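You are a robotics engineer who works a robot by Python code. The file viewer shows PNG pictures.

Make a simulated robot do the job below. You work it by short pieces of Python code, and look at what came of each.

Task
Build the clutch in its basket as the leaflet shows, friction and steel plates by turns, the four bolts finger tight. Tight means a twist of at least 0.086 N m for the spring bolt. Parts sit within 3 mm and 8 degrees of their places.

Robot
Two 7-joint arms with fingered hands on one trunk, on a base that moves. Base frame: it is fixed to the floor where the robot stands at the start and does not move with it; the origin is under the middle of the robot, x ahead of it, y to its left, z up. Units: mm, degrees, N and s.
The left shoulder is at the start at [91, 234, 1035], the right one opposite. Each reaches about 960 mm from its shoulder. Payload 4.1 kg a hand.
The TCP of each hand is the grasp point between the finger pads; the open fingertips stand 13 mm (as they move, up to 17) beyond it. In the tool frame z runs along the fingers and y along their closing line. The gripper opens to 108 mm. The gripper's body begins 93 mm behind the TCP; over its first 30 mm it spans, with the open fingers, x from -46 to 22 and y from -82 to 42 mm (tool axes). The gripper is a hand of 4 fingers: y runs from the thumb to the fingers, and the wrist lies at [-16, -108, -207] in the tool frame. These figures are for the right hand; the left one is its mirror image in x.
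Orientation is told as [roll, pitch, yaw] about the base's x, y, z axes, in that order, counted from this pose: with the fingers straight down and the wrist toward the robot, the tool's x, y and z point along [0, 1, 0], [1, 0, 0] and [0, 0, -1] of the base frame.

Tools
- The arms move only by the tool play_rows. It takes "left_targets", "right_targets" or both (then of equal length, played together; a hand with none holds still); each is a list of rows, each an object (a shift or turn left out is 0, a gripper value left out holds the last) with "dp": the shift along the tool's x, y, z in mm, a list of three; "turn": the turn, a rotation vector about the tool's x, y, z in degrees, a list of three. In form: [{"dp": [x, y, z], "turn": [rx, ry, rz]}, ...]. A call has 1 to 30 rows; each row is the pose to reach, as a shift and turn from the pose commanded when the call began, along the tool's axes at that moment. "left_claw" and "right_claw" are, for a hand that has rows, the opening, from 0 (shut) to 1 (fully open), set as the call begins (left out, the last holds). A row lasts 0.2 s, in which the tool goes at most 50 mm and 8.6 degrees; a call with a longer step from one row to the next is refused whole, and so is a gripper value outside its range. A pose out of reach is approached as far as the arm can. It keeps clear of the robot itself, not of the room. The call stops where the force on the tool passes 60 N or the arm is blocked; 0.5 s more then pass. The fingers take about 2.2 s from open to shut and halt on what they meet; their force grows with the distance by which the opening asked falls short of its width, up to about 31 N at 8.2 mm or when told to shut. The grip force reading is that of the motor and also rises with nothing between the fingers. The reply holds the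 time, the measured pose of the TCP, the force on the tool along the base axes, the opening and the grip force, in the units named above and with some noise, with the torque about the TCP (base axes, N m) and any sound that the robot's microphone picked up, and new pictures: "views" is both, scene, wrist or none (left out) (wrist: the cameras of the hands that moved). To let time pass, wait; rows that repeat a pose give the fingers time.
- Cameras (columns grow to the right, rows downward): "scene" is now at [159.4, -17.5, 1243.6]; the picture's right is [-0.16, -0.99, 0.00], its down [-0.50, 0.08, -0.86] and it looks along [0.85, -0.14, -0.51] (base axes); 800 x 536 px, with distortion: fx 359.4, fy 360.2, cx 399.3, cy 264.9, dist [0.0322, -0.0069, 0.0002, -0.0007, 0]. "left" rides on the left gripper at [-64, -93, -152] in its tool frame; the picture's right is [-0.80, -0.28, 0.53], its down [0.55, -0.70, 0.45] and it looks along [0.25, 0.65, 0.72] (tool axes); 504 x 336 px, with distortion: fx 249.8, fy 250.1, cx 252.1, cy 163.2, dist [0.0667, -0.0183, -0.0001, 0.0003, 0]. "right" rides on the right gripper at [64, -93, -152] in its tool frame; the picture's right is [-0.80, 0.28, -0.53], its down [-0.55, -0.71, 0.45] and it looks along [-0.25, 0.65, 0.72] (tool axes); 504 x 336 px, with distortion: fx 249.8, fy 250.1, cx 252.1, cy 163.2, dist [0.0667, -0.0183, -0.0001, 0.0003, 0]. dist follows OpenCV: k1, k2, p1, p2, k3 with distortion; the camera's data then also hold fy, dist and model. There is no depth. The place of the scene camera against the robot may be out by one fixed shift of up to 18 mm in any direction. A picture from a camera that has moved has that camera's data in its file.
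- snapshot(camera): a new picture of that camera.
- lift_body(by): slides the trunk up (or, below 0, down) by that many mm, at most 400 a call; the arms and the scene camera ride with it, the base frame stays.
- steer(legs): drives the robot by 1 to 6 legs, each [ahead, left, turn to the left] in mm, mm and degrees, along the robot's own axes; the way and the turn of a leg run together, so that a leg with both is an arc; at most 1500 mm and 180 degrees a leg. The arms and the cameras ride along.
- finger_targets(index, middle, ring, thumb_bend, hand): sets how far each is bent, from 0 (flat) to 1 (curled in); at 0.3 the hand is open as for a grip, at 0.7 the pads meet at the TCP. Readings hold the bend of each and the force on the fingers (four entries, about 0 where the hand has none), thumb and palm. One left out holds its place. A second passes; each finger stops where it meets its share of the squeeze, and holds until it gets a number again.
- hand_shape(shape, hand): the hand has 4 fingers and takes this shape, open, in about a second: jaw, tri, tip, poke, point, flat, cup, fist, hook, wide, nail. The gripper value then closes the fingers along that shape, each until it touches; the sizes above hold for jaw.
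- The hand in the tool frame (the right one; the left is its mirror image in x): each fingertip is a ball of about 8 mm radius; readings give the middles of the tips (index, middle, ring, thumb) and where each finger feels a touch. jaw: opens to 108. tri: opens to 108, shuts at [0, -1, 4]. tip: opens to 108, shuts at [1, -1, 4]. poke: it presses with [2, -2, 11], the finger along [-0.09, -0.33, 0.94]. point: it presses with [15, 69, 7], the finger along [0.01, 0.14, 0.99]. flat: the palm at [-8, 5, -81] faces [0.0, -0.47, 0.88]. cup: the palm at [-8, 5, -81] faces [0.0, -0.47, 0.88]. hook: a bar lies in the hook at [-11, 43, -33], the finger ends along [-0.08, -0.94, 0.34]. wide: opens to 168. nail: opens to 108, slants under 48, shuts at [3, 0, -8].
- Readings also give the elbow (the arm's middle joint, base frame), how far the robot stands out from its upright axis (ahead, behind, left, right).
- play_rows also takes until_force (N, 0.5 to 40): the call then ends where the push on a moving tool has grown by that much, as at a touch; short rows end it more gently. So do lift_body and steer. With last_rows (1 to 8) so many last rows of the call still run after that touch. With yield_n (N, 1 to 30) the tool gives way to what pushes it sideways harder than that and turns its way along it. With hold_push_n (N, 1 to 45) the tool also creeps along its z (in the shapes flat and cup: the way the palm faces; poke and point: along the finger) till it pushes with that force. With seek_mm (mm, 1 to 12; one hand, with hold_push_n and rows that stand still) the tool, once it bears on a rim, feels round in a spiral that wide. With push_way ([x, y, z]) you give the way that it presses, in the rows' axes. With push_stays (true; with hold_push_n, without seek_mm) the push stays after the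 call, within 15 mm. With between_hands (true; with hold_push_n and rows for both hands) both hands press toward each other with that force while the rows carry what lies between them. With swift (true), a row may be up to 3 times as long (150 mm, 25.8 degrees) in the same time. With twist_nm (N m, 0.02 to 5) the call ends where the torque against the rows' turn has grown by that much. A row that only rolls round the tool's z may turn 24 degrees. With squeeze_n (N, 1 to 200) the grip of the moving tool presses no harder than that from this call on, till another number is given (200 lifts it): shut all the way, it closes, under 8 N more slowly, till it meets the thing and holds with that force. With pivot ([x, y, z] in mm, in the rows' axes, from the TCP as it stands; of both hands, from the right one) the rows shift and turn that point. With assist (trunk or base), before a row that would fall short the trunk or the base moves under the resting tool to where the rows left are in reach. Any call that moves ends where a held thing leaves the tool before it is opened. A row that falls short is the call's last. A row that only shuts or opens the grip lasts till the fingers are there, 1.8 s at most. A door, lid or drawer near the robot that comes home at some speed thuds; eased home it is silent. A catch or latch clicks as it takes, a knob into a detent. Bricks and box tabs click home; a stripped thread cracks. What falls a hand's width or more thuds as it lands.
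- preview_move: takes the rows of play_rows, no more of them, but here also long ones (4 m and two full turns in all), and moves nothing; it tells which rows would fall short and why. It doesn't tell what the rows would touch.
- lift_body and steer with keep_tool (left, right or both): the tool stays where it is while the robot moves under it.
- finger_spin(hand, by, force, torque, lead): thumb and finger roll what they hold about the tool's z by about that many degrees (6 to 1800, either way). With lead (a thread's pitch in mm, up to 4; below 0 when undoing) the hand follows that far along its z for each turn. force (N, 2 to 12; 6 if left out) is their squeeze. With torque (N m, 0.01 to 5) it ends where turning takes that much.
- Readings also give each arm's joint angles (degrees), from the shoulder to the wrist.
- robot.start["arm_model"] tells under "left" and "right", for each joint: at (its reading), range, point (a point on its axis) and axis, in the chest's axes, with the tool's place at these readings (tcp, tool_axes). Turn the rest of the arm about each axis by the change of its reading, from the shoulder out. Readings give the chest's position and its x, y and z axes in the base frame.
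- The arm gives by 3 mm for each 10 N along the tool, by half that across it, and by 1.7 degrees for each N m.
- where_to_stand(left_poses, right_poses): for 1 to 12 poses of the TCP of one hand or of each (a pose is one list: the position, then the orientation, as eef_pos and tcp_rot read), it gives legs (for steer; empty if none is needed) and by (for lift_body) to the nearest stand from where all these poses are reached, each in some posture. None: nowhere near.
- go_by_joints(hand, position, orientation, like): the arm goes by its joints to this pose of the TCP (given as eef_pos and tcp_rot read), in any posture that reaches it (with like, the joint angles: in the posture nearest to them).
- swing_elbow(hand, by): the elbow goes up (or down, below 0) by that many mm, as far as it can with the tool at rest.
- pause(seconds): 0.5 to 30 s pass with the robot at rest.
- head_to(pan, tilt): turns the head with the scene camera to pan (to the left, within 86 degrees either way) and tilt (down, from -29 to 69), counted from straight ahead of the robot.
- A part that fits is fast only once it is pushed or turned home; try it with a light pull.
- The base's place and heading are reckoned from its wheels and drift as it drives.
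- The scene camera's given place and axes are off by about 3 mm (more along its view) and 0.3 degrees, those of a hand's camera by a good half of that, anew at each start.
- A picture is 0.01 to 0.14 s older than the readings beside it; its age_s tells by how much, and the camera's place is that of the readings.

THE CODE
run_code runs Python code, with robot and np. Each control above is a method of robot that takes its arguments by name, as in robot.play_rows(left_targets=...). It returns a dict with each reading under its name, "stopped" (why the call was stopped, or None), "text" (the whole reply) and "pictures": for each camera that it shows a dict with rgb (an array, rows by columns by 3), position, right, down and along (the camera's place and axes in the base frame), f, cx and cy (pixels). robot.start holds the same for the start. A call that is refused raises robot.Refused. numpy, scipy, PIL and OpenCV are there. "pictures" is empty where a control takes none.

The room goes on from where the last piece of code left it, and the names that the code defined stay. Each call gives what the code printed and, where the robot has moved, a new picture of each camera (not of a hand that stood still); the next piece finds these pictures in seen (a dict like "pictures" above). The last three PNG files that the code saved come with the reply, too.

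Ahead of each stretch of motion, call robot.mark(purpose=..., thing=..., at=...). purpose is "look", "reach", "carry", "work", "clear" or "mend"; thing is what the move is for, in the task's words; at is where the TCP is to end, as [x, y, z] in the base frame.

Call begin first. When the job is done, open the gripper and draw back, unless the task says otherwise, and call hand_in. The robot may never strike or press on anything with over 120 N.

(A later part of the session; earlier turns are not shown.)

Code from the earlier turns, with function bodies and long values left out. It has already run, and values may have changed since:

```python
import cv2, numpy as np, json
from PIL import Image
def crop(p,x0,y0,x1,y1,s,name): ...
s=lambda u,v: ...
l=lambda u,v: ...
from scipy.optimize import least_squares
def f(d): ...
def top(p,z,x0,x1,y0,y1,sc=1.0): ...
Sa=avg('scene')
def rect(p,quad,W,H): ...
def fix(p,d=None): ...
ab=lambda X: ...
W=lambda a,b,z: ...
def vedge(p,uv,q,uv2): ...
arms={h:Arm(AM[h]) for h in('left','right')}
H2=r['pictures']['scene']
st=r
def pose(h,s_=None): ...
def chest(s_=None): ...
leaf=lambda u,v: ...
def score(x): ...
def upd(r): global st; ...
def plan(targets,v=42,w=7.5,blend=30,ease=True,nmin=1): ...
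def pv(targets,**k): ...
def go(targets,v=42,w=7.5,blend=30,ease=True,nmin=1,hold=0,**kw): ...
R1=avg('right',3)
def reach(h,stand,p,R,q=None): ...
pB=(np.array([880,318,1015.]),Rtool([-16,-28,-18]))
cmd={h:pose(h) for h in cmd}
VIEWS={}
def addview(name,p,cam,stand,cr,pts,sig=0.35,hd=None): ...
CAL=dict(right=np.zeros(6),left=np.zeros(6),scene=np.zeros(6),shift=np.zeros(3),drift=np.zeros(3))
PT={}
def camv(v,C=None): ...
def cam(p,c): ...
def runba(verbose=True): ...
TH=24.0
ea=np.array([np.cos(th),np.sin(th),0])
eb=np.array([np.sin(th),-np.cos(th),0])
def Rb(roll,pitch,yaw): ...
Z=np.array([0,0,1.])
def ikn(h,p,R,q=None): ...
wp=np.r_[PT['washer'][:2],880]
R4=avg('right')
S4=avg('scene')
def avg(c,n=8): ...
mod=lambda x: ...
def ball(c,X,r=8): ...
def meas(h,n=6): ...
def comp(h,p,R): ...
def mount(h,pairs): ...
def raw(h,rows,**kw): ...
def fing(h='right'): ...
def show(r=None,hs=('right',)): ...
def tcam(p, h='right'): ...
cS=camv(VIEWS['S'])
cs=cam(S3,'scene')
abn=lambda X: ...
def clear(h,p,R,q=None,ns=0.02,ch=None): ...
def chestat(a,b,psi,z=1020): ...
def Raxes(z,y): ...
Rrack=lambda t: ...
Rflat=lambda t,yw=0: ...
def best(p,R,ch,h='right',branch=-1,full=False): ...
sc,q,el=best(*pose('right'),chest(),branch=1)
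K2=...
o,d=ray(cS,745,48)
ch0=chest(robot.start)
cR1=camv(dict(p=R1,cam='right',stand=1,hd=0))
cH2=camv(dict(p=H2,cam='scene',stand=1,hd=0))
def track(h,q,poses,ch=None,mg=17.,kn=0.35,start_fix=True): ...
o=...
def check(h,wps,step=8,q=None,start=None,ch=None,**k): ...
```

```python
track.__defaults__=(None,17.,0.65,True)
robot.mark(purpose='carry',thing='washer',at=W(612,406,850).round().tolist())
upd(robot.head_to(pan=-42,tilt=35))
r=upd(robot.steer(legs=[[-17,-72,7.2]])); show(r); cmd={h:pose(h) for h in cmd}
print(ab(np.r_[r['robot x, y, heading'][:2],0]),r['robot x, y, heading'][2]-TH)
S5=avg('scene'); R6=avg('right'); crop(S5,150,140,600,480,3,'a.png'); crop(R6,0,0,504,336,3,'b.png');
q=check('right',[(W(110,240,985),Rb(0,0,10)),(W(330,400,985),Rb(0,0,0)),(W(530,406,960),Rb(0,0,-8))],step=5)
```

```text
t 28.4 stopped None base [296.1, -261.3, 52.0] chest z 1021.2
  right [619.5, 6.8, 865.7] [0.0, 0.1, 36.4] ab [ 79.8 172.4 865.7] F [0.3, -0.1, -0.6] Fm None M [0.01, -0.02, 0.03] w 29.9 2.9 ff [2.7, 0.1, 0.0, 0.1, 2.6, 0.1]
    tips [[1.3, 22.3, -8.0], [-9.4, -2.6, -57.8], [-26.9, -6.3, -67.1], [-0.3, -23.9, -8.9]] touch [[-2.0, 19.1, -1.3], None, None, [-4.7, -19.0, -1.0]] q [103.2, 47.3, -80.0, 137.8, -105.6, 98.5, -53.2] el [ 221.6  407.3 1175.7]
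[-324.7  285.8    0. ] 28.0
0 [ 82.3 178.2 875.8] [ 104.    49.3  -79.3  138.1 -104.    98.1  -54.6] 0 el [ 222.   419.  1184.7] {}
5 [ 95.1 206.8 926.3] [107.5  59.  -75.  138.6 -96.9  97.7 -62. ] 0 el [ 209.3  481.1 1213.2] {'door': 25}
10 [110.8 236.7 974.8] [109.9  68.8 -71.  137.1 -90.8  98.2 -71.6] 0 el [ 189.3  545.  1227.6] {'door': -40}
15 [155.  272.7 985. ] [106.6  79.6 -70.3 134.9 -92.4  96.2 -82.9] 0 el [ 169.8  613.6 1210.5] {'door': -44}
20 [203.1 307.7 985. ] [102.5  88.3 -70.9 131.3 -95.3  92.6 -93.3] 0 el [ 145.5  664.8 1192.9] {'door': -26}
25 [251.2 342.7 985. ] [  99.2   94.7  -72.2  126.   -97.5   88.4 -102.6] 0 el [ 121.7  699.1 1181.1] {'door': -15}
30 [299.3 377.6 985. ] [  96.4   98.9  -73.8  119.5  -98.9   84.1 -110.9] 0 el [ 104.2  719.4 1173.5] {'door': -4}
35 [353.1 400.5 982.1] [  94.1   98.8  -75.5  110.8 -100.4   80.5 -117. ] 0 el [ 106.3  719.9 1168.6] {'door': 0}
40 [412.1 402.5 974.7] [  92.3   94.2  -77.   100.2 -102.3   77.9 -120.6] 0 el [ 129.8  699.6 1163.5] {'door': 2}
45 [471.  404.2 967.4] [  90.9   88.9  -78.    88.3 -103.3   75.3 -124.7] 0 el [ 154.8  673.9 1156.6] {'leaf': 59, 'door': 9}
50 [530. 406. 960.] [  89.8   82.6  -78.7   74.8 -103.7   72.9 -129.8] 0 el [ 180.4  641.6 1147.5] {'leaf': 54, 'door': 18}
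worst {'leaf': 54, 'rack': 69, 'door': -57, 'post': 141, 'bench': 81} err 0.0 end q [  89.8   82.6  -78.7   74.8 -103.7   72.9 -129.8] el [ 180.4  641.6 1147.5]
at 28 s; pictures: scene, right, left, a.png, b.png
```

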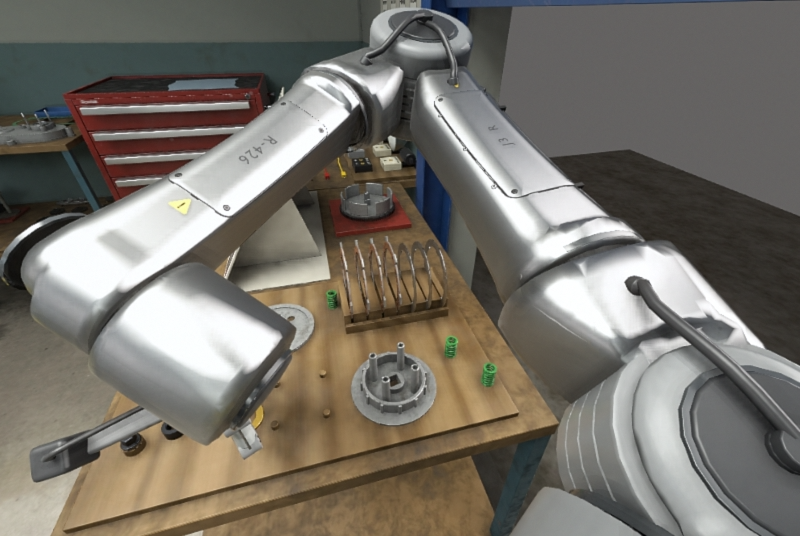

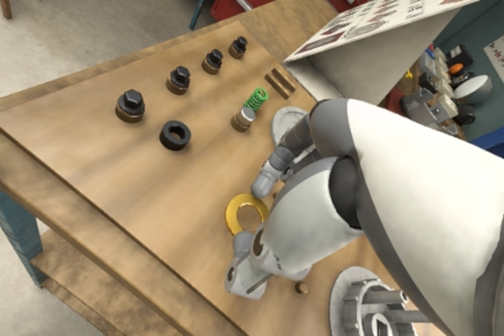

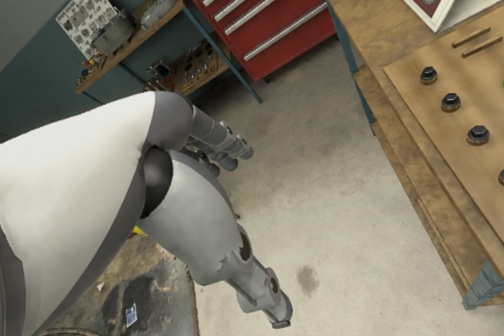

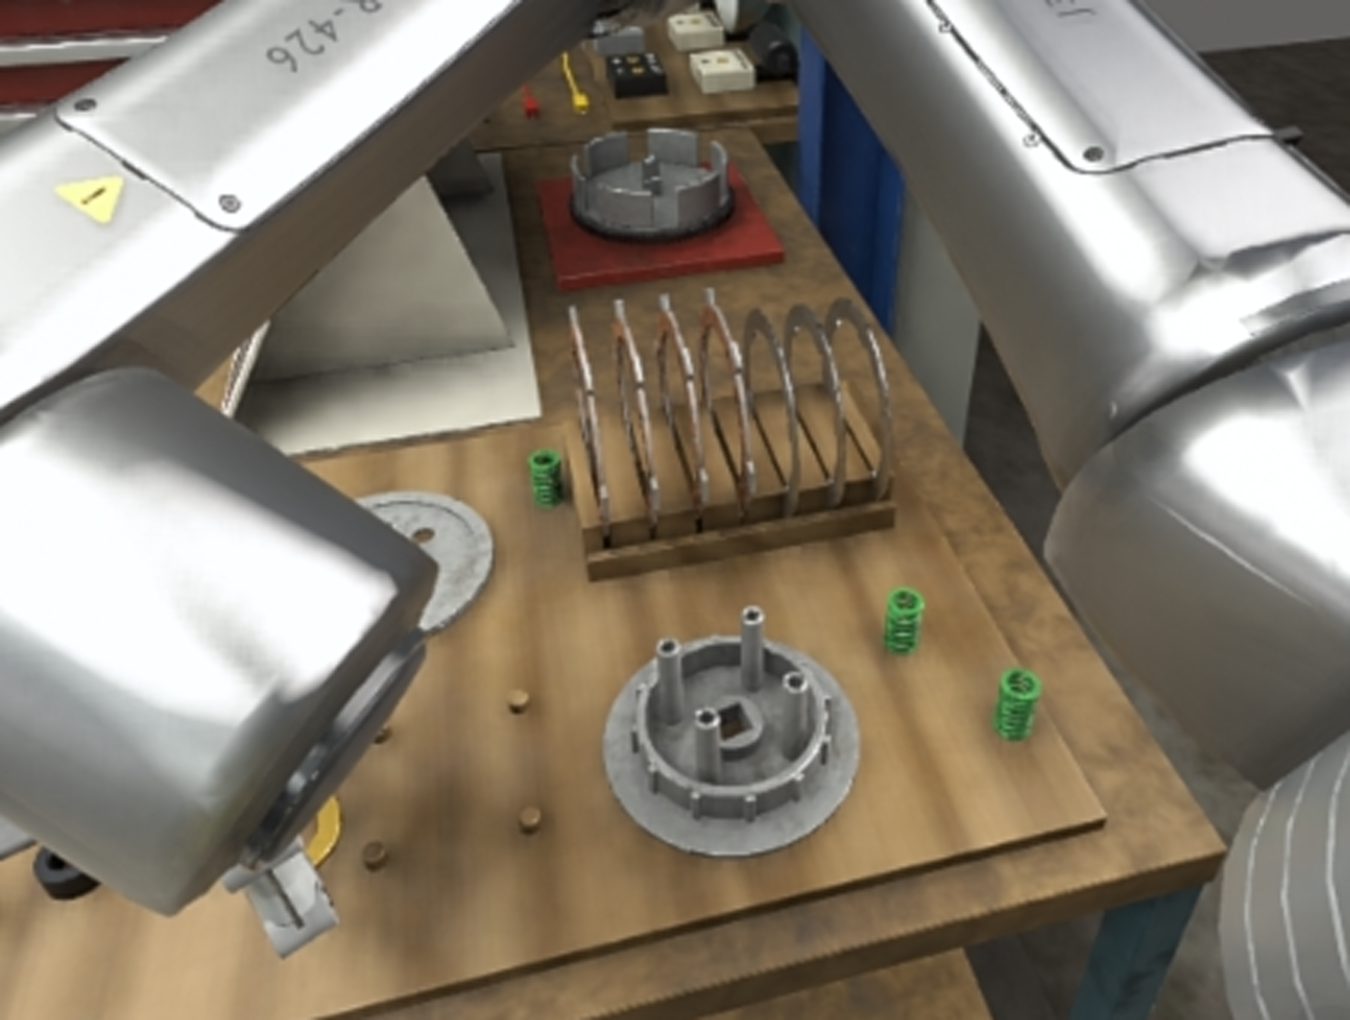

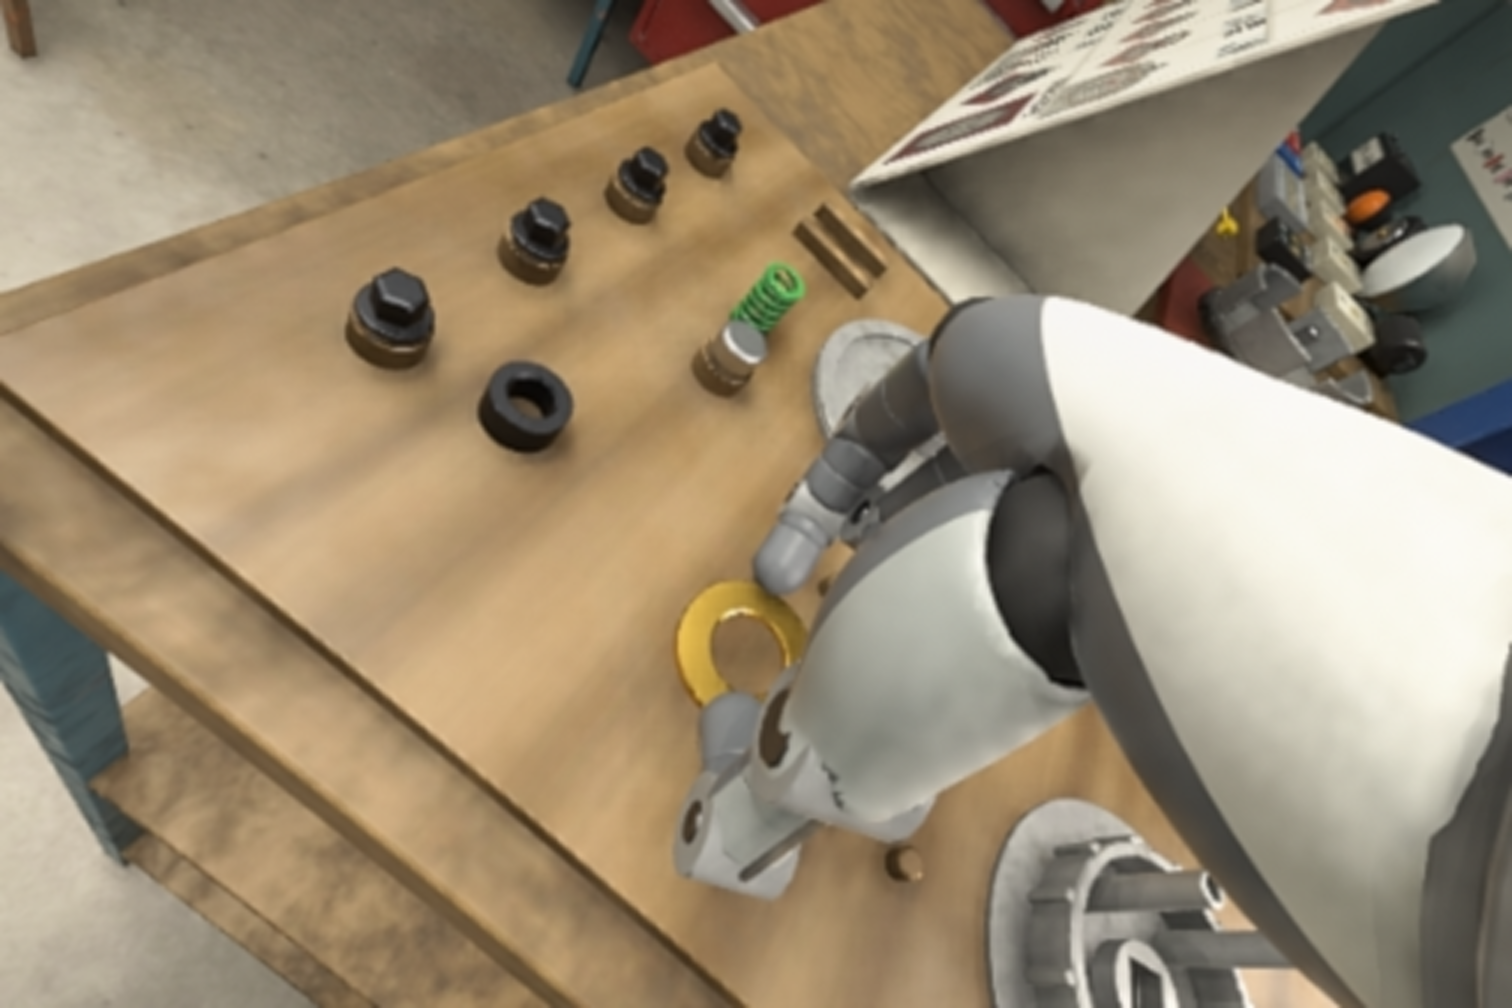

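```python
def swing(h,q,by,ch=None):
    s_=arms[h];c,Rc=ch or chest();q=np.array(q,float);t0,R0_,ps,_=s_.fk(q);z0=ps[3][2]
    for k in range(400):
        t,Rq,ps,ax=s_.fk(q)
        if (ps[3][2]-z0-by)*np.sign(by)>=0: break
        J=np.r_[np.cross(ax,t-ps).T,200*ax.T];n=np.linalg.svd(J)[2][-1];dz=np.r_[np.cross(ax[:3],ps[3]-ps[:3])[:,2],np.zeros(4)]@n
        e=np.r_[t0-t,200*Rot.from_matrix(R0_@Rq.T).as_rotvec()];q2=q+0.7*n*np.sign(dz*by)+np.degrees(np.linalg.pinv(J)@e)
        if (q2<s_.rg[:,0]+3).any() or (q2>s_.rg[:,1]-3).any(): break
        q=q2
    return q
for y1,y2,sw in[(60,30,0),(45,25,0),(45,25,-70),(60,30,-70),(60,30,-100)]:
    print('---',y1,y2,sw)
    A=(W(170,230,900),Rb(0,0,y1)); q=check('right',[A],step=0); q=swing('right',q,sw) if sw else q
    q=check('right',[(W(190,270,975),Rb(0,0,y1)),(W(330,400,978),Rb(0,0,y2)),(W(530,406,950),Rb(0,0,0))],step=0,q=q,start=A)
```

```text
--- 60 30 0
worst {'leaf': 141, 'rack': 40, 'door': -8, 'post': 353, 'bench': 73} err 0.0 end q [  92.8   86.4  -79.2  131.5  -95.5   53.4 -139.8] el [ 164.   659.9 1159.9]
worst {'leaf': 62, 'rack': 39, 'door': -5, 'post': 142, 'bench': 116} err 0.0 end q [  90.9   84.2  -83.3   75.   -98.3   65.8 -138. ] el [ 174.4  649.9 1150. ]
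--- 45 25 0
worst {'leaf': 139, 'rack': 43, 'door': -10, 'post': 353, 'bench': 74} err 0.0 end q [  95.9   82.9  -78.6  134.7 -103.2   63.8 -116.9] el [ 174.7  638.4 1168.7]
worst {'leaf': 62, 'rack': 45, 'door': -14, 'post': 142, 'bench': 116} err 0.0 end q [  91.2   84.2  -83.9   75.   -98.1   65.6 -138. ] el [ 174.2  649.7 1150.9]
--- 45 25 -70
worst {'leaf': 139, 'rack': 43, 'door': -10, 'post': 353, 'bench': 74} err 0.0 end q [  95.9   82.9  -78.6  134.7 -103.2   63.8 -116.9] el [ 174.7  638.4 1168.7]
worst {'leaf': 62, 'rack': 45, 'door': 18, 'post': 142, 'bench': 116} err 0.0 end q [  72.8   81.3  -54.3   75.2 -108.5   75.6 -140.4] el [ 185.4  653.9 1098.4]
--- 60 30 -70
worst {'leaf': 141, 'rack': 40, 'door': -8, 'post': 353, 'bench': 73} err 0.0 end q [  92.8   86.4  -79.2  131.5  -95.5   53.4 -139.8] el [ 164.   659.9 1159.9]
worst {'leaf': 62, 'rack': 39, 'door': 16, 'post': 142, 'bench': 116} err 0.0 end q [  71.9   81.   -52.7   75.2 -109.1   76.2 -140.6] el [ 186.   653.8 1095.4]
--- 60 30 -100
worst {'leaf': 141, 'rack': 40, 'door': -8, 'post': 353, 'bench': 73} err 0.0 end q [  92.8   86.4  -79.2  131.5  -95.5   53.4 -139.8] el [ 164.   659.9 1159.9]
worst {'leaf': 62, 'rack': 39, 'door': 20, 'post': 142, 'bench': 116} err 0.0 end q [  66.5   78.9  -42.9   75.3 -113.2   79.9 -142. ] el [ 190.3  651.8 1075. ]
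at 28 s; pictures: none, as the robot has not moved
```

```python
src=open('/workdir/col.py').read().replace('[-2000,575,1238],[700,700,2500]','[-2000,597,1234],[700,645,2500]'); open('/workdir/col.py','w').write(src); exec(src)
A=(W(130,170,900),Rb(0,0,45)); q=check('right',[A],step=0); q=swing('right',q,-80)
WP=[(W(190,260,975),Rb(0,0,45)),(W(330,395,978),Rb(0,0,20)),(W(520,406,955),Rb(0,0,0))]
q=check('right',WP,step=0,q=q,start=A)
show(go({'right':[A]},v=30))
r=upd(robot.swing_elbow(hand='right',by=-80)); show(r)
q=check('right',WP,step=6)
```

```text
worst {'leaf': 167, 'rack': 106, 'door': 3, 'post': 353, 'bench': 74} err 0.0 end q [  99.4   68.4  -77.   134.4 -106.1   71.5 -103.2] el [ 211.5  548.4 1176.9]
worst {'leaf': 64, 'rack': 63, 'door': 18, 'post': 147, 'bench': 112} err 0.0 end q [  72.6   82.4  -53.7   77.4 -108.3   76.6 -139.3] el [ 181.4  659.2 1101. ]
t 30.2 stopped None base [296.1, -261.2, 52.0] chest z 1020.9
  right [662.0, 31.2, 899.6] [-0.2, -0.2, 69.2] ab [128.5 167.4 899.6] F [0.2, 0.2, -0.2] Fm None M [0.04, 0.04, -0.01] w 29.1 3.4 ff [2.9, 0.0, 0.0, 0.0, 2.7, 0.1]
    tips [[0.6, 21.8, -6.9], [-9.3, -4.3, -60.7], [-27.1, -6.6, -67.8], [-0.3, -23.9, -8.9]] touch [[-1.6, 18.5, 0.7], None, None, [-4.2, -19.5, -0.6]] q [98.8, 67.8, -76.3, 134.6, -106.8, 72.2, -102.9] el [ 213.1  543.1 1172.2]
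  ["right joints allow a turn about the tool's z of: [310.0, -40.0]"]
t 31.3 stopped None base [296.1, -261.2, 52.0] chest z 1022.8
  right [661.8, 31.1, 899.6] [0.0, -0.1, 69.1] ab [128.3 167.5 899.6] F [0.0, 0.0, -0.6] Fm None M [0.01, 0.01, -0.01] w 28.7 3.0 ff [3.0, 0.0, 0.0, 0.1, 2.8, 0.1]
    tips [[2.4, 22.1, -7.2], [-9.0, -2.9, -58.1], [-26.7, -5.5, -65.9], [-0.3, -23.9, -8.9]] touch [[-2.6, 19.4, -0.5], None, None, [-3.4, -20.1, -0.1]] q [82.5, 63.8, -56.3, 134.5, -108.7, 84.8, -107.6] el [ 234.7  541.7 1097.9]
0 [135.4 178.2 906.8] [  82.3   65.9  -55.4  134.1 -106.9   84.  -109.6] 0 el [ 228.9  555.1 1103.6] {}
6 [168.1 227.1 947.6] [  80.1   78.7  -50.3  131.6  -97.8   79.1 -122.4] 0 el [ 193.1  631.7 1122.2] {'door': 39}
12 [208.4 277.7 975.3] [  76.5   89.7  -47.4  127.   -91.4   75.3 -133.1] 0 el [ 149.2  690.2 1134.5] {'door': 34}
18 [259.9 327.4 976.5] [  72.5   97.1  -48.2  122.   -91.4   72.6 -136.2] 0 el [ 114.1  723.9 1141.5] {'door': 28}
24 [311.5 377.1 977.6] [  69.6  101.8  -49.8  115.5  -92.1   70.8 -138.2] 0 el [  90.5  741.5 1147.2] {'door': 18}
30 [378.  397.8 972.2] [  69.3   97.9  -51.5  105.2  -96.7   72.5 -137.9] 0 el [ 110.8  728.8 1135.9] {'door': 26}
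36 [449.  401.9 963.6] [  70.8   90.5  -53.3   92.6 -102.5   74.9 -137.6] 0 el [ 146.6  698.7 1118.6] {'door': 44}
42 [520. 406. 955.] [  73.4   82.5  -55.1   77.8 -108.    76.1 -138.6] 0 el [ 180.3  659.4 1104.4] {'door': 58}
worst {'leaf': 64, 'rack': 63, 'door': 17, 'post': 147, 'bench': 112} err 0.0 end q [  73.4   82.5  -55.1   77.8 -108.    76.1 -138.6] el [ 180.3  659.4 1104.4]
at 31 s; pictures: scene, right
```

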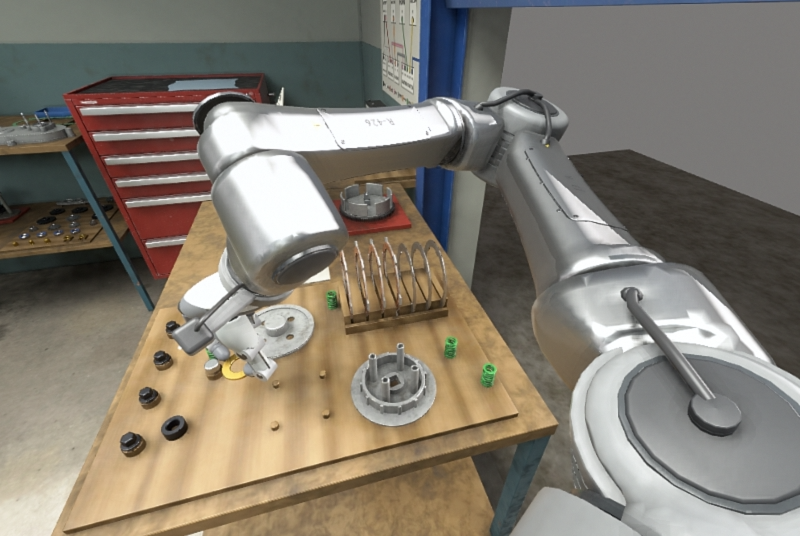

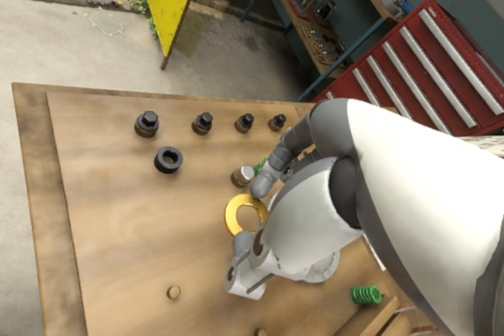

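```python
R7=avg('right'); S7=avg('scene')
WP[-1]=(W(560,406,930),Rb(0,0,0)); WP.insert(2,(W(440,404,972),Rb(0,0,10)))
check('right',WP,step=0)
show(go({'right':WP},v=36))
R8=avg('right'); S8=avg('scene',4); crop(R8,100,60,360,290,5,'a.png'); crop(R7,0,70,420,336,3,'b.png'); crop(S7,100,280,540,480,3,'c.png');
```

```text
worst {'leaf': 58, 'rack': 66, 'door': 17, 'post': 129, 'bench': 112} err 0.0 end q [  72.7   77.9  -56.2   68.6 -108.9   72.1 -143.3] el [ 196.6  636.9 1089.6]
t 36.2 stopped None base [296.1, -261.2, 52.0] chest z 1022.7
  right [1153.5, -11.1, 930.4] [-0.1, 0.2, 24.1] ab [560.3 406.  930.4] F [0.7, 0.6, -1.0] Fm None M [-0.01, 0.01, 0.0] w 28.8 3.1 ff [2.5, 0.1, 0.0, 0.1, 2.6, 0.0]
    tips [[2.4, 22.1, -7.2], [-8.6, -4.4, -57.9], [-27.1, -7.2, -66.0], [-0.3, -23.9, -8.9]] touch [[-0.9, 19.2, 0.2], None, None, [-3.3, -18.8, -0.7]] q [72.9, 77.6, -55.7, 67.9, -109.1, 72.5, -144.1] el [ 199.1  634.9 1088.8]
  ["right joints allow a turn about the tool's z of: [90.0, -20.0]"]
at 36 s; pictures: scene, right, a.png, b.png, c.png
```

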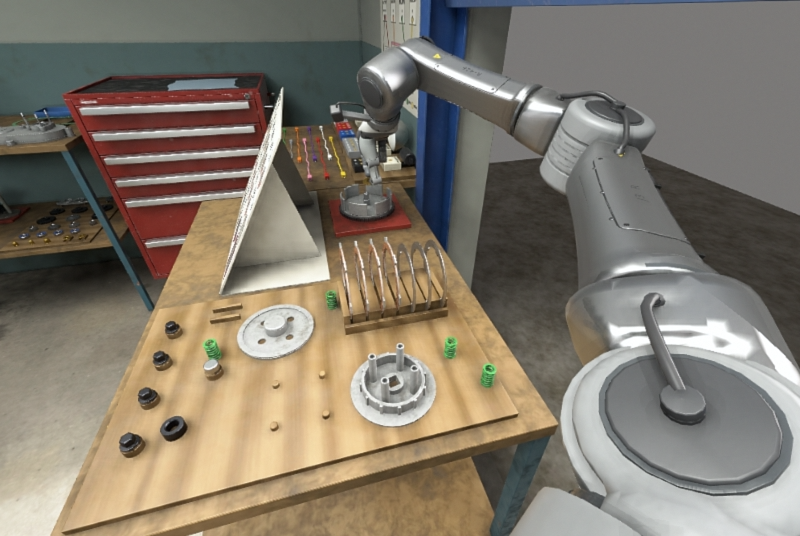

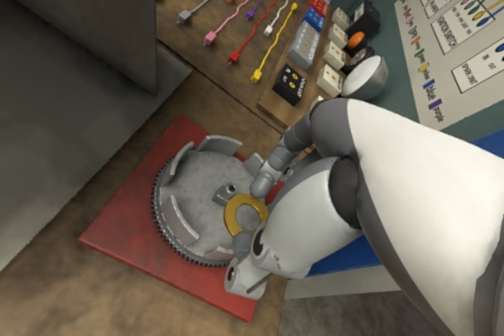

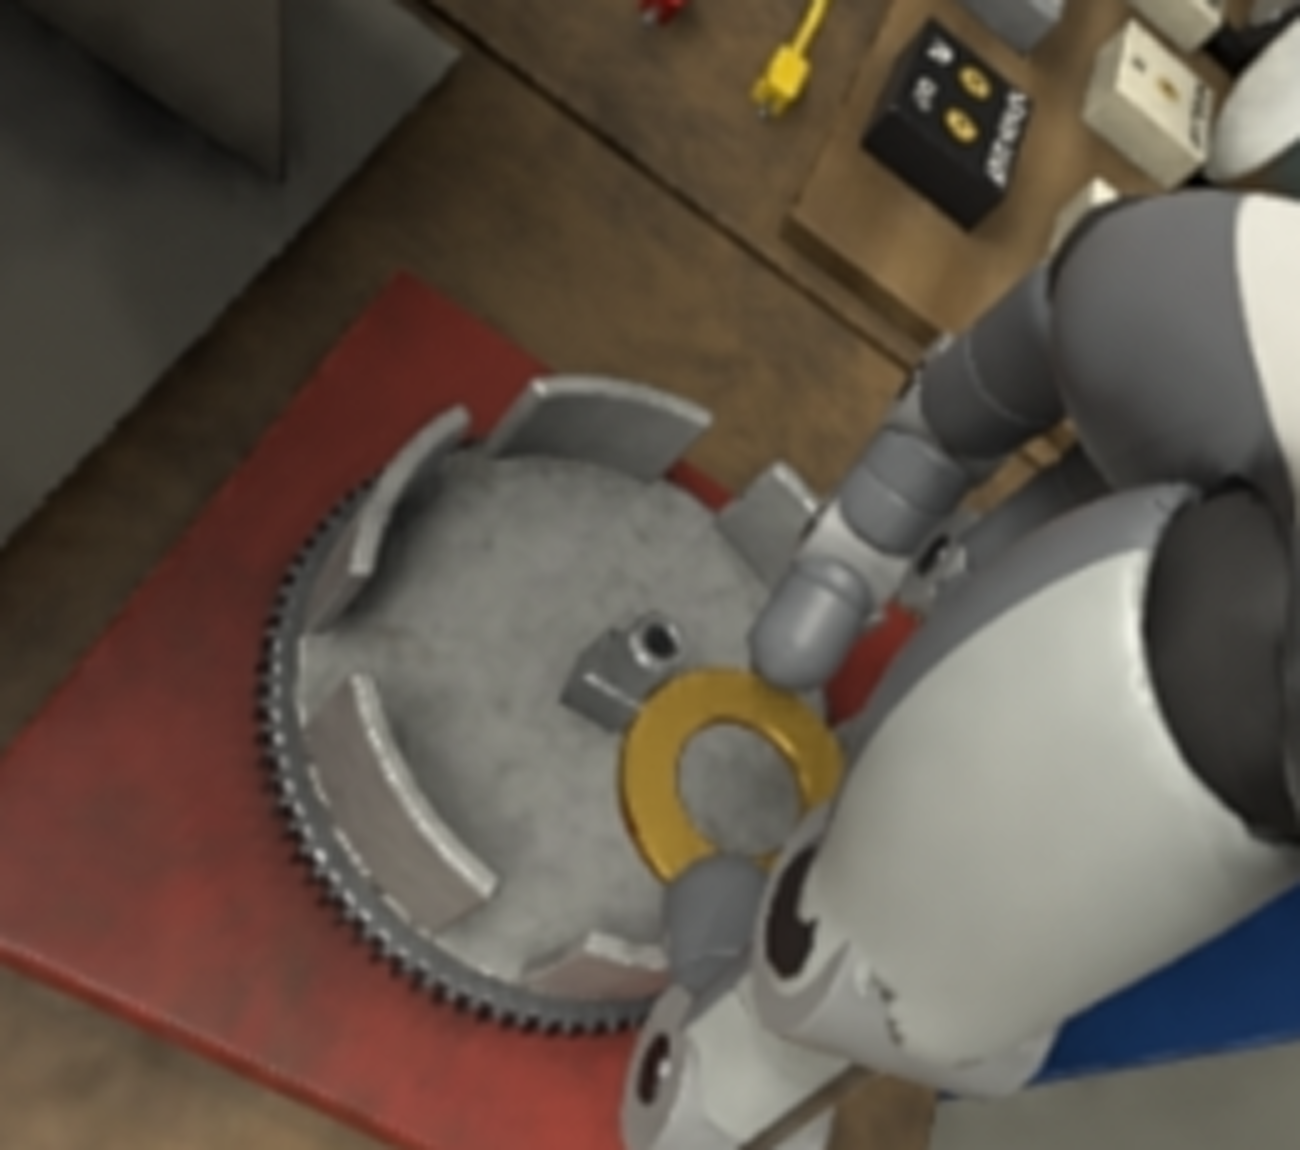

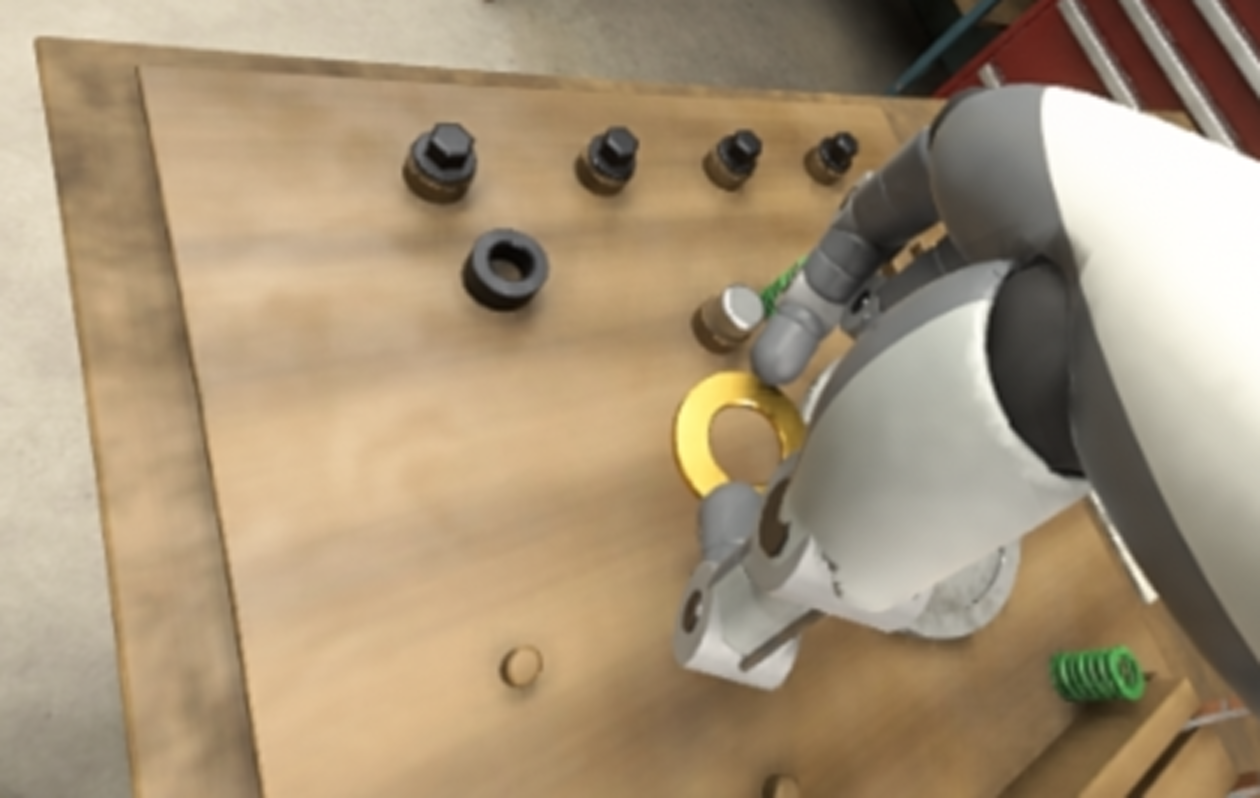

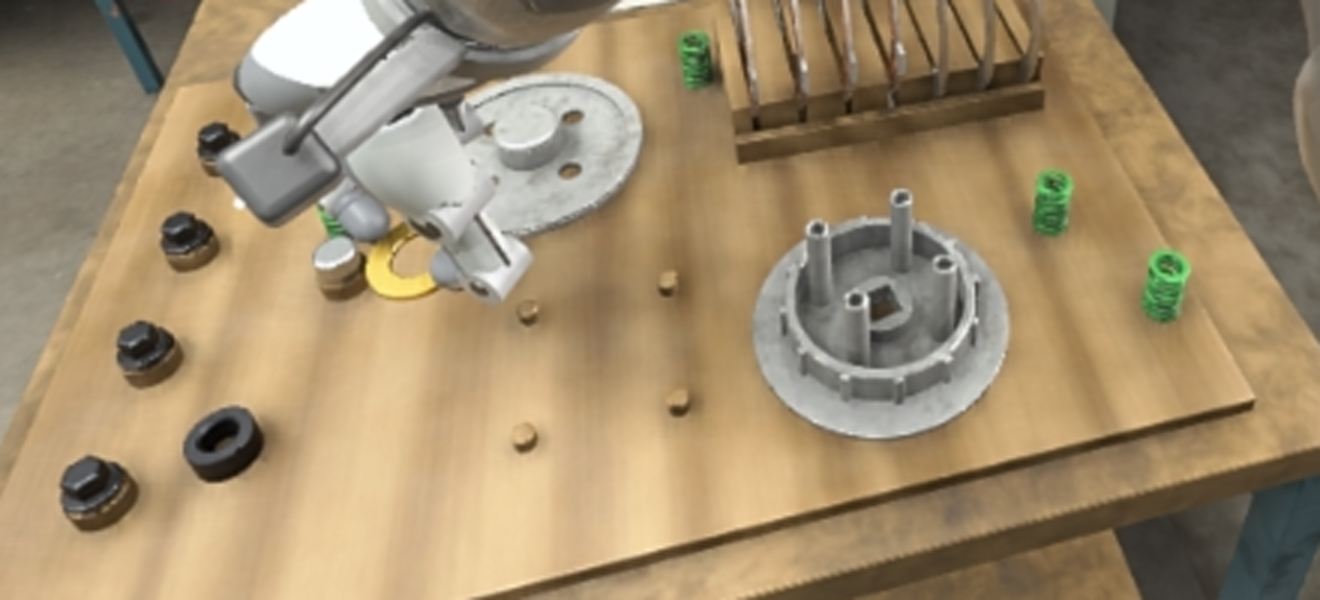

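```python
addview('R6',R6,'right',3,(0,0,3),dict(b1=(401,286),b2=(548,214),b3=(650,160),b4=(727,121),nut=(528,396),push=(746,342),sA=(784,283),cFL=(720,65),P1=(1212,890),pD=(905,862)),0.45,52)
addview('S5',S5,'scene',3,(150,140,3),dict(P1=(667,648),P2=(752,614),P3=(795,682),P4=(707,717),sC=(906,599),sD=(1020,683),sB=(544,459),pB=(518,699),pD=(530,817),pC=(373,853),cNR=(1104,821),redNL=(559,277),redNR=(783,252),shaft=(651,161)),0.45,52)
addview('R7',R7,'right',3,(0,70,3),dict(b1=(451,140),b2=(621,141),b3=(746,143),b4=(843,143),nut=(510,263),push=(742,307),cNL=(139,67),pC=(523,665),sB=(1128,673)),0.45,52)
addview('S7',S7,'scene',3,(100,280,3),dict(b1=(88,472),b2=(136,336),b3=(178,226),b4=(213,134),nut=(222,436),push=(335,253),pA=(528,309),pB=(668,279),pC=(524,434),pD=(679,400),P1=(818,229),P2=(901,197),P3=(944,264),P4=(856,299),sC=(1055,181),sD=(1169,265),sB=(693,40),knob=(524,123),cNR=(1253,399),hNR=(569,171),hFR=(572,117),cFL=(177,88)),0.45,52)
addview('R8',R8,'right',3,(100,60,5),dict(shaft=(656,641)),0.3,52)
addview('R8',R8,'right',3,None,dict(redNL=(79.3,239.3)),0.7,52)
addview('R4',R4,'right',2,(360,55,12),dict(shaft=(665,452)),0.7)
addview('S4',S4,'scene',2,(360,160,12),dict(shaft=(533,252),redNL=(190,712),redNR=(1063,622)),0.5)
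CAL['d1']=CAL.pop('drift'); CAL['d2']=np.zeros(3)
def camv(v,C=None):
    C=C or CAL; sh=Rot.from_euler('z',v['hd'],degrees=True).apply(C['shift']) if v['cam']=='scene' else None
    return corr(v['p'],C[v['cam']],sh,C.get('d%d'%v['stand']))
def cam(p,c,stand=3): return camv(dict(p=p,cam=c,stand=stand,hd={1:0,2:44.8,3:52}[stand]))
ZP={'washer':(831.7,0.4),'cNL':(829.8,0.7),'cNR':(829.8,0.7),'cFL':(829.8,0.7)}
def runba(verbose=True,pe=(.3,.06)):
    names=[k for k in sorted({k for v in VIEWS.values() for k in v['pts']}) if sum(k in v['pts'] for v in VIEWS.values())>1]
    X0=[tri(*[(camv(v),*v['pts'][k][0]) for v in VIEWS.values() if k in v['pts']])[0] for k in names]
    vn=list(VIEWS);n0=27
    def unp(x): return dict(right=x[:6],left=x[6:12],scene=x[12:18],shift=x[18:21],d1=x[21:24],d2=x[24:27]),x[n0:n0+6*len(vn)].reshape(-1,6),x[n0+6*len(vn):].reshape(-1,3)
    idx={n:[i for i,k in enumerate(names) if k in VIEWS[n]['pts']] for n in vn}
    UV={n:np.array([VIEWS[n]['pts'][names[i]][0] for i in idx[n]]) for n in vn}; SG={n:np.array([VIEWS[n]['pts'][names[i]][1] for i in idx[n]])[:,None] for n in vn}
    def f(x,det=False):
        C,E,X=unp(x);o=[];D={}
        for j,n in enumerate(vn):
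            if not idx[n]: continue
            d=proj(corr(camv(VIEWS[n],C),E[j]),X[idx[n]])-UV[n];D[n]=d;o.append((d/SG[n]).ravel())
        if det: return D
        sh=np.array([1.2,1.2,2,.13,.13,.13])
        return np.concatenate(o+[C['right']/sh,C['left']/sh,C['scene']/sh/1.8,C['shift']/9,C['d1']/[10,10,1.5],C['d2']/[5,5,.7],(E/([pe[0]]*3+[pe[1]]*3)).ravel(),[(X[names.index(k)][2]-z)/s_ for k,(z,s_) in ZP.items()]])
    x0=np.r_[CAL['right'],CAL['left'],CAL['scene'],CAL['shift'],CAL['d1'],CAL['d2'],np.zeros(6*len(vn)),np.ravel(X0)]
    so=least_squares(f,x0,loss='soft_l1',f_scale=2.,x_scale='jac',max_nfev=25); C,E,X=unp(so.x); CAL.update(C); PT.update(dict(zip(names,X)))
    cov=np.sqrt(np.diag(np.linalg.inv(so.jac.T@so.jac)))
    if verbose:
        for k in C: print(k,np.round(C[k],2).tolist())
        print('sd right',np.round(cov[:6],2).tolist())
        for j,(n,d) in enumerate(f(so.x,True).items()): print(n,'rms',round(float(np.sqrt((d**2).mean())),2),np.round(E[vn.index(n)],2).tolist(),[(names[i],np.round(e,1).tolist()) for i,e in zip(idx[n],d) if np.abs(e).max()>1.0])
    return dict(zip(names,cov[n0+6*len(vn):].reshape(-1,3)))
sd=runba()
for k in PT: print(k,PT[k],ab(PT[k]),sd[k])
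```

```text
right [0.57, -2.71, -1.32, 0.02, 0.05, 0.08]
left [0.53, 0.7, -1.04, -0.06, 0.03, 0.06]
scene [0.34, 3.09, -13.67, 0.11, 0.08, 0.22]
shift [3.08, 1.5, -9.97]
d1 [-6.4, 0.31, 0.57]
d2 [-0.68, 1.09, 0.03]
sd right [0.73, 0.8, 0.79, 0.08, 0.08, 0.07]
R3 rms 0.25 [0.25, -0.01, -0.0, 0.01, 0.05, -0.01] []
S3 rms 0.23 [-0.01, 0.41, 0.07, -0.02, -0.03, -0.02] []
S rms 0.35 [0.17, -0.16, -0.07, 0.06, 0.08, -0.02] [('knob', [-0.5, -1.0]), ('redNL', [-0.8, 1.1])]
L rms 0.26 [0.03, 0.04, -0.02, -0.01, 0.01, 0.01] []
Rr rms 0.41 [-0.11, -0.16, -0.03, 0.01, -0.02, 0.01] [('redNR', [-0.1, 1.7]), ('sA', [-0.1, 1.1])]
R4 rms 0.58 [-0.15, 0.08, 0.14, -0.04, -0.03, 0.04] [('cNL', [-0.1, -1.8]), ('nut', [-0.1, 1.8])]
R6 rms 0.47 [0.2, 0.01, 0.12, 0.02, 0.02, -0.06] [('cFL', [-1.4, -0.4])]
S5 rms 0.3 [-0.02, -0.09, 0.06, 0.03, -0.01, -0.01] []
R7 rms 0.25 [-0.13, -0.05, -0.23, 0.0, -0.01, 0.03] []
S7 rms 0.43 [-0.11, -0.14, -0.14, -0.0, -0.01, 0.07] [('b1', [-1.2, 0.2]), ('cFL', [1.4, -0.1]), ('knob', [0.3, 1.8])]
R8 rms 0.14 [-0.0, -0.0, -0.03, -0.0, -0.0, 0.0] []
S4 rms 0.36 [-0.01, 0.09, 0.03, -0.06, -0.01, -0.01] []
P1 [ 716.1 -113.6  878.7] [119.  321.8 878.7] [0.8 0.9 0.8]
P2 [ 739.1 -145.8  879.3] [126.9 360.5 879.3] [1.  0.9 1. ]
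P3 [ 706.8 -169.1  879.5] [ 87.9 368.7 879.5] [1.7 1.  1.9]
P4 [ 684.4 -136.7  878.6] [ 80.6 330.  878.6] [0.8 0.9 0.8]
b1 [585.8 129.4 851.8] [ 98.8  46.8 851.8] [0.8 0.8 0.7]
b2 [639.7 153.6 852.2] [158.   46.5 852.2] [0.8 0.8 0.7]
b3 [693.9 177.8 852.5] [217.2  46.5 852.5] [0.9 0.9 0.8]
b4 [748.2 202.3 852.1] [276.9  46.2 852.1] [1.  1.  0.9]
cFL [796.7 266.4 830.1] [347.2   7.4 830.1] [1.1 1.1 0.6]
cNL [506.6 137.  828.6] [ 29.6   7.5 828.6] [0.8 0.9 0.7]
cNR [ 700.5 -299.1  829.7] [ 29.3 484.8 829.7] [1.1 1.1 0.7]
hFL [790.3  79.7 835.5] [265.4 175.3 835.5] [1.3 1.  1.9]
hFR [805.   42.8 834.9] [263.9 215.  834.9] [4.5 2.6 4.6]
hNL [754.6  65.4 833.9] [227.  173.9 833.9] [1.  0.9 1.2]
hNR [769.1  28.3 834.3] [225.2 213.6 834.3] [1.  0.9 1.1]
knob [779.   53.7 849.8] [244.5 194.5 849.8] [1.  0.9 1.1]
nut [611.1  98.  841.7] [109.2  85.7 841.7] [0.8 0.8 0.7]
pA [687.9  11.3 835.4] [144.1 196.2 835.4] [0.8 0.8 0.9]
pB [712.3 -43.7 835.7] [144.  256.3 835.7] [0.9 0.8 0.9]
pC [633.3 -13.1 835.3] [ 84.2 196.2 835.3] [0.8 0.8 0.8]
pD [657.9 -67.9 834.5] [ 84.4 256.3 834.5] [0.8 0.9 0.8]
push [691.2  99.9 851.2] [183.1 116.6 851.2] [0.8 0.8 0.8]
redNL [1080.8   56.6  833. ] [521.5 314.6 833. ] [1.  1.  1.3]
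redNR [1151.6 -100.2  833.3] [522.3 486.6 833.3] [15.2  1.7  8.2]
sA [719.7 118.3 857.5] [216.7 111.4 857.5] [0.9 0.8 0.8]
sB [847.9 -11.9 859.6] [280.8 282.5 859.6] [1.2 0.8 1. ]
sC [ 782.7 -212.   855. ] [139.8 438.7 855. ] [2.4 1.  2.4]
sD [ 741.  -263.2  857.1] [ 80.9 468.5 857.1] [2.3 1.2 2.5]
washer [607.7  23.6 831.9] [ 75.8 152.3 831.9] [0.7 0.8 0.4]
shaft [1195.5   14.6  880.9] [609.2 399.6 880.9] [1.6 0.9 1.7]
at 36 s; pictures: none, as the robot has not moved
```

```python
c8=cam(R8,'right'); cs5=cam(S5,'scene')
u8=lambda u,v:un(u,v,100,60,5)
def pol(X,c): d=np.array(X)-c; return round(float(np.hypot(d[0],d[1])),1),round(float((np.degrees(np.arctan2(d[1],d[0]))-TH)%360),1)
for z in(872,876,880):
    pts=[onz(c8,*u8(*q),z) for q in[(538,385),(708,416),(782,467),(463,410),(361,572),(358,679),(493,888),(590,940)]]
    so=least_squares(lambda x:[np.hypot(*(p[:2]-x[:2]))-x[2] for p in pts],[1195,14,60]); print(z,so.x,[pol(p,np.r_[so.x[:2],z]) for p in pts],onz(c8,*u8(656,641),z))
for z in(843,846,849):
    pts=[onz(c8,*u8(*q),z) for q in[(492,452),(645,480),(715,515),(470,450),(680,492),(297,660),(470,965),(560,458)]]
    so=least_squares(lambda x:[np.hypot(*(p[:2]-x[:2]))-x[2] for p in pts],[1195,14,60]); print(z,so.x,[pol(p,np.r_[so.x[:2],z]) for p in pts])
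for z in(832,834,836): print(z,[ab(onz(c8,*q,z)) for q in[u8(402,271),(79.3,239.3),(254,316)]])
im=crop(R8,200,170,250,220,20); Image.fromarray(np.clip((im.astype(float)-40)*1.9,0,255).astype(np.uint8)).save('a.png')
```

```text
872 [1203.    14.3   63.1] [(63.0, 51.2), (63.0, 10.5), (63.3, 350.2), (63.3, 69.6), (62.5, 111.6), (63.7, 130.8), (63.2, 171.2), (62.9, 189.6)] [1202.1   14.7  872. ]
876 [1200.    14.3   61.9] [(61.8, 51.2), (61.8, 10.5), (62.1, 350.2), (62.1, 69.6), (61.4, 111.6), (62.5, 130.8), (62.0, 171.2), (61.7, 189.6)] [1199.1   14.7  876. ]
880 [1197.    14.3   60.7] [(60.6, 51.2), (60.6, 10.5), (60.9, 350.2), (60.9, 69.6), (60.2, 111.6), (61.3, 130.8), (60.8, 171.2), (60.5, 189.6)] [1196.2   14.6  880. ]
843 [1200.8   13.2   63.9] [(63.8, 49.0), (62.5, 11.3), (65.4, 352.5), (65.3, 53.7), (64.7, 2.3), (64.6, 115.5), (63.4, 179.9), (61.8, 33.0)]
846 [1198.8   13.2   63.1] [(63.0, 49.0), (61.7, 11.3), (64.6, 352.5), (64.5, 53.7), (63.9, 2.3), (63.8, 115.5), (62.6, 179.9), (61.0, 33.0)]
849 [1196.9   13.2   62.3] [(62.2, 49.0), (61.0, 11.3), (63.8, 352.5), (63.7, 53.7), (63.1, 2.3), (63.0, 115.5), (61.8, 179.9), (60.2, 33.0)]
832 [array([696.1, 312.7, 832. ]), array([521.7, 314.7, 832. ]), array([528.3, 490.3, 832. ])]
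834 [array([694.3, 313. , 834. ]), array([521.3, 314.9, 834. ]), array([527.9, 489.2, 834. ])]
836 [array([692.5, 313.2, 836. ]), array([520.9, 315.1, 836. ]), array([527.4, 488. , 836. ])]
at 36 s; pictures: a.png
```

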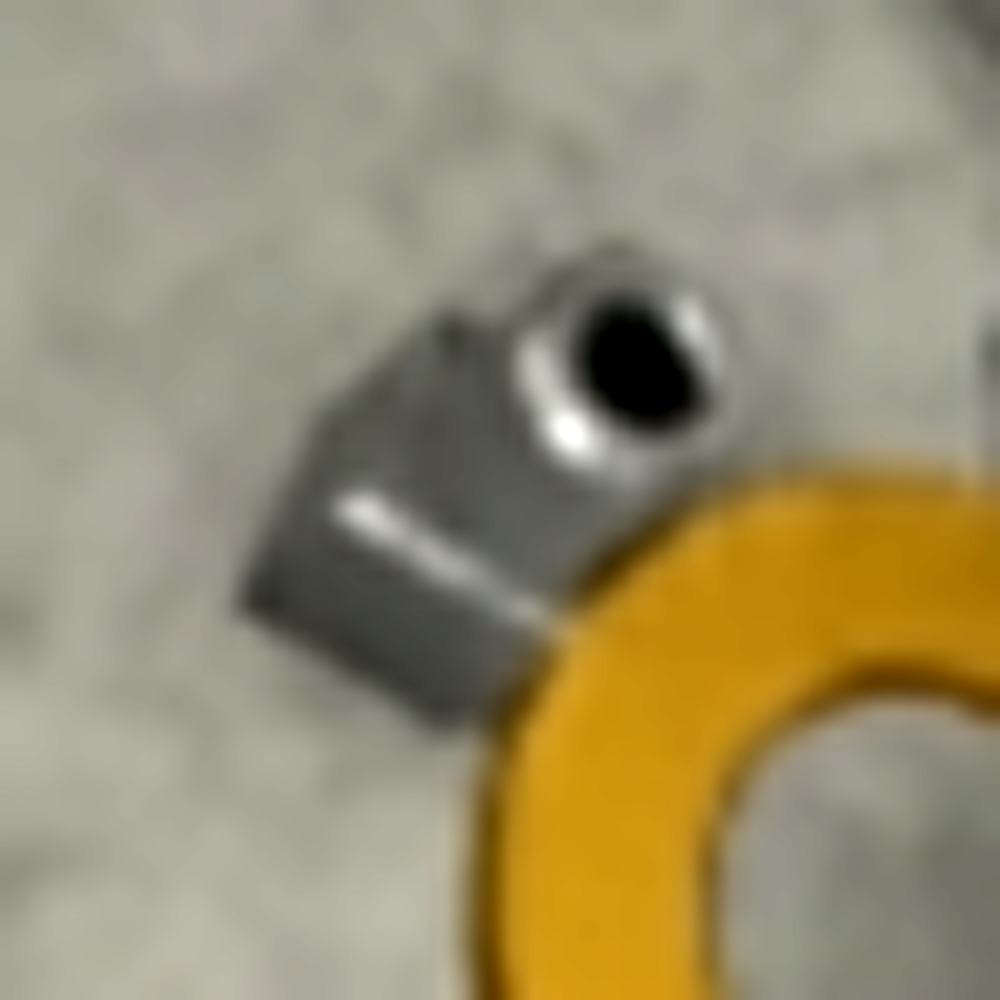

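```python
def Rxy(a,b): return Rot.from_rotvec(np.radians([a,b,0])).as_matrix()
def washer_in_hand(p,x0):
    ct=tcam(p); return fitm(lambda y:[(ct,circ(y[:3],18.8,R=Rxy(*y[3:]),a0=-75,a1=75,n=40)),(ct,circ(y[:3],18.8,R=Rxy(*y[3:]),a0=105,a1=150,n=12)),(ct,circ(y[:3],10.7,R=Rxy(*y[3:]),a0=-60,a1=190,n=50))],x0,prior=[3,3,.3,10,10],rads=(2,1.5,1.2))
xw=washer_in_hand(R8,[-1,0,-1.0,0,0])
BK=np.array([1196.2,14.6,880.])
Rw=Rb(0,0,0); pt=BK+3*Z-Rw@(xw[:3]+[0,0,2])
robot.mark(purpose='carry',thing='washer',at=(pt-33*Z).round().tolist())
show(go({'right':[(pt+[-12,-5,14],Rw),(pt,Rw)]},v=20,blend=10))
R9=avg('right'); c9=cam(R9,'right'); xw=washer_in_hand(R9,xw)
p_,R_=pose('right'); wc=p_+R_@xw[:3]; print('washer centre',wc)
overlay(c9,[circ(wc,18.8),circ(wc,10.7),circ(BK,6.3,24),circ(BK,3.5,16)],s=16,pad=10,name='a.png');
```

```text
fit [1.13, -3.0, -5.82, 0.24, -0.83] sd [1.24, 2.27, 3.47, 1.97, 2.1] n [39, 12, 45] med 0.23
t 37.8 stopped None base [296.1, -261.2, 52.0] chest z 1022.7
  right [1198.1, 13.5, 877.3] [-0.1, 0.3, 24.1] ab [611.1 401.7 877.3] F [-0.6, 0.5, -1.0] Fm None M [-0.02, -0.02, 0.0] w 28.8 3.3 ff [2.5, 0.0, 0.0, 0.0, 2.6, 0.0]
    tips [[2.4, 22.1, -7.2], [-8.6, -4.4, -57.9], [-27.1, -7.2, -66.0], [-0.3, -23.9, -8.9]] touch [[-1.1, 19.5, -0.4], None, None, [-3.2, -19.5, -0.5]] q [71.4, 69.8, -56.5, 53.9, -110.1, 65.8, -150.5] el [ 221.5  598.2 1058.3]
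  ["right joints allow a turn about the tool's z of: [70.0, -10.0]"]
fit [1.6, -2.49, -6.02, 1.11, -5.66] sd [0.44, 0.82, 1.19, 1.66, 1.79] n [40, 11, 50] med 0.23
washer centre [1195.2   14.   883.3]
at 38 s; pictures: scene, right, a.png
```

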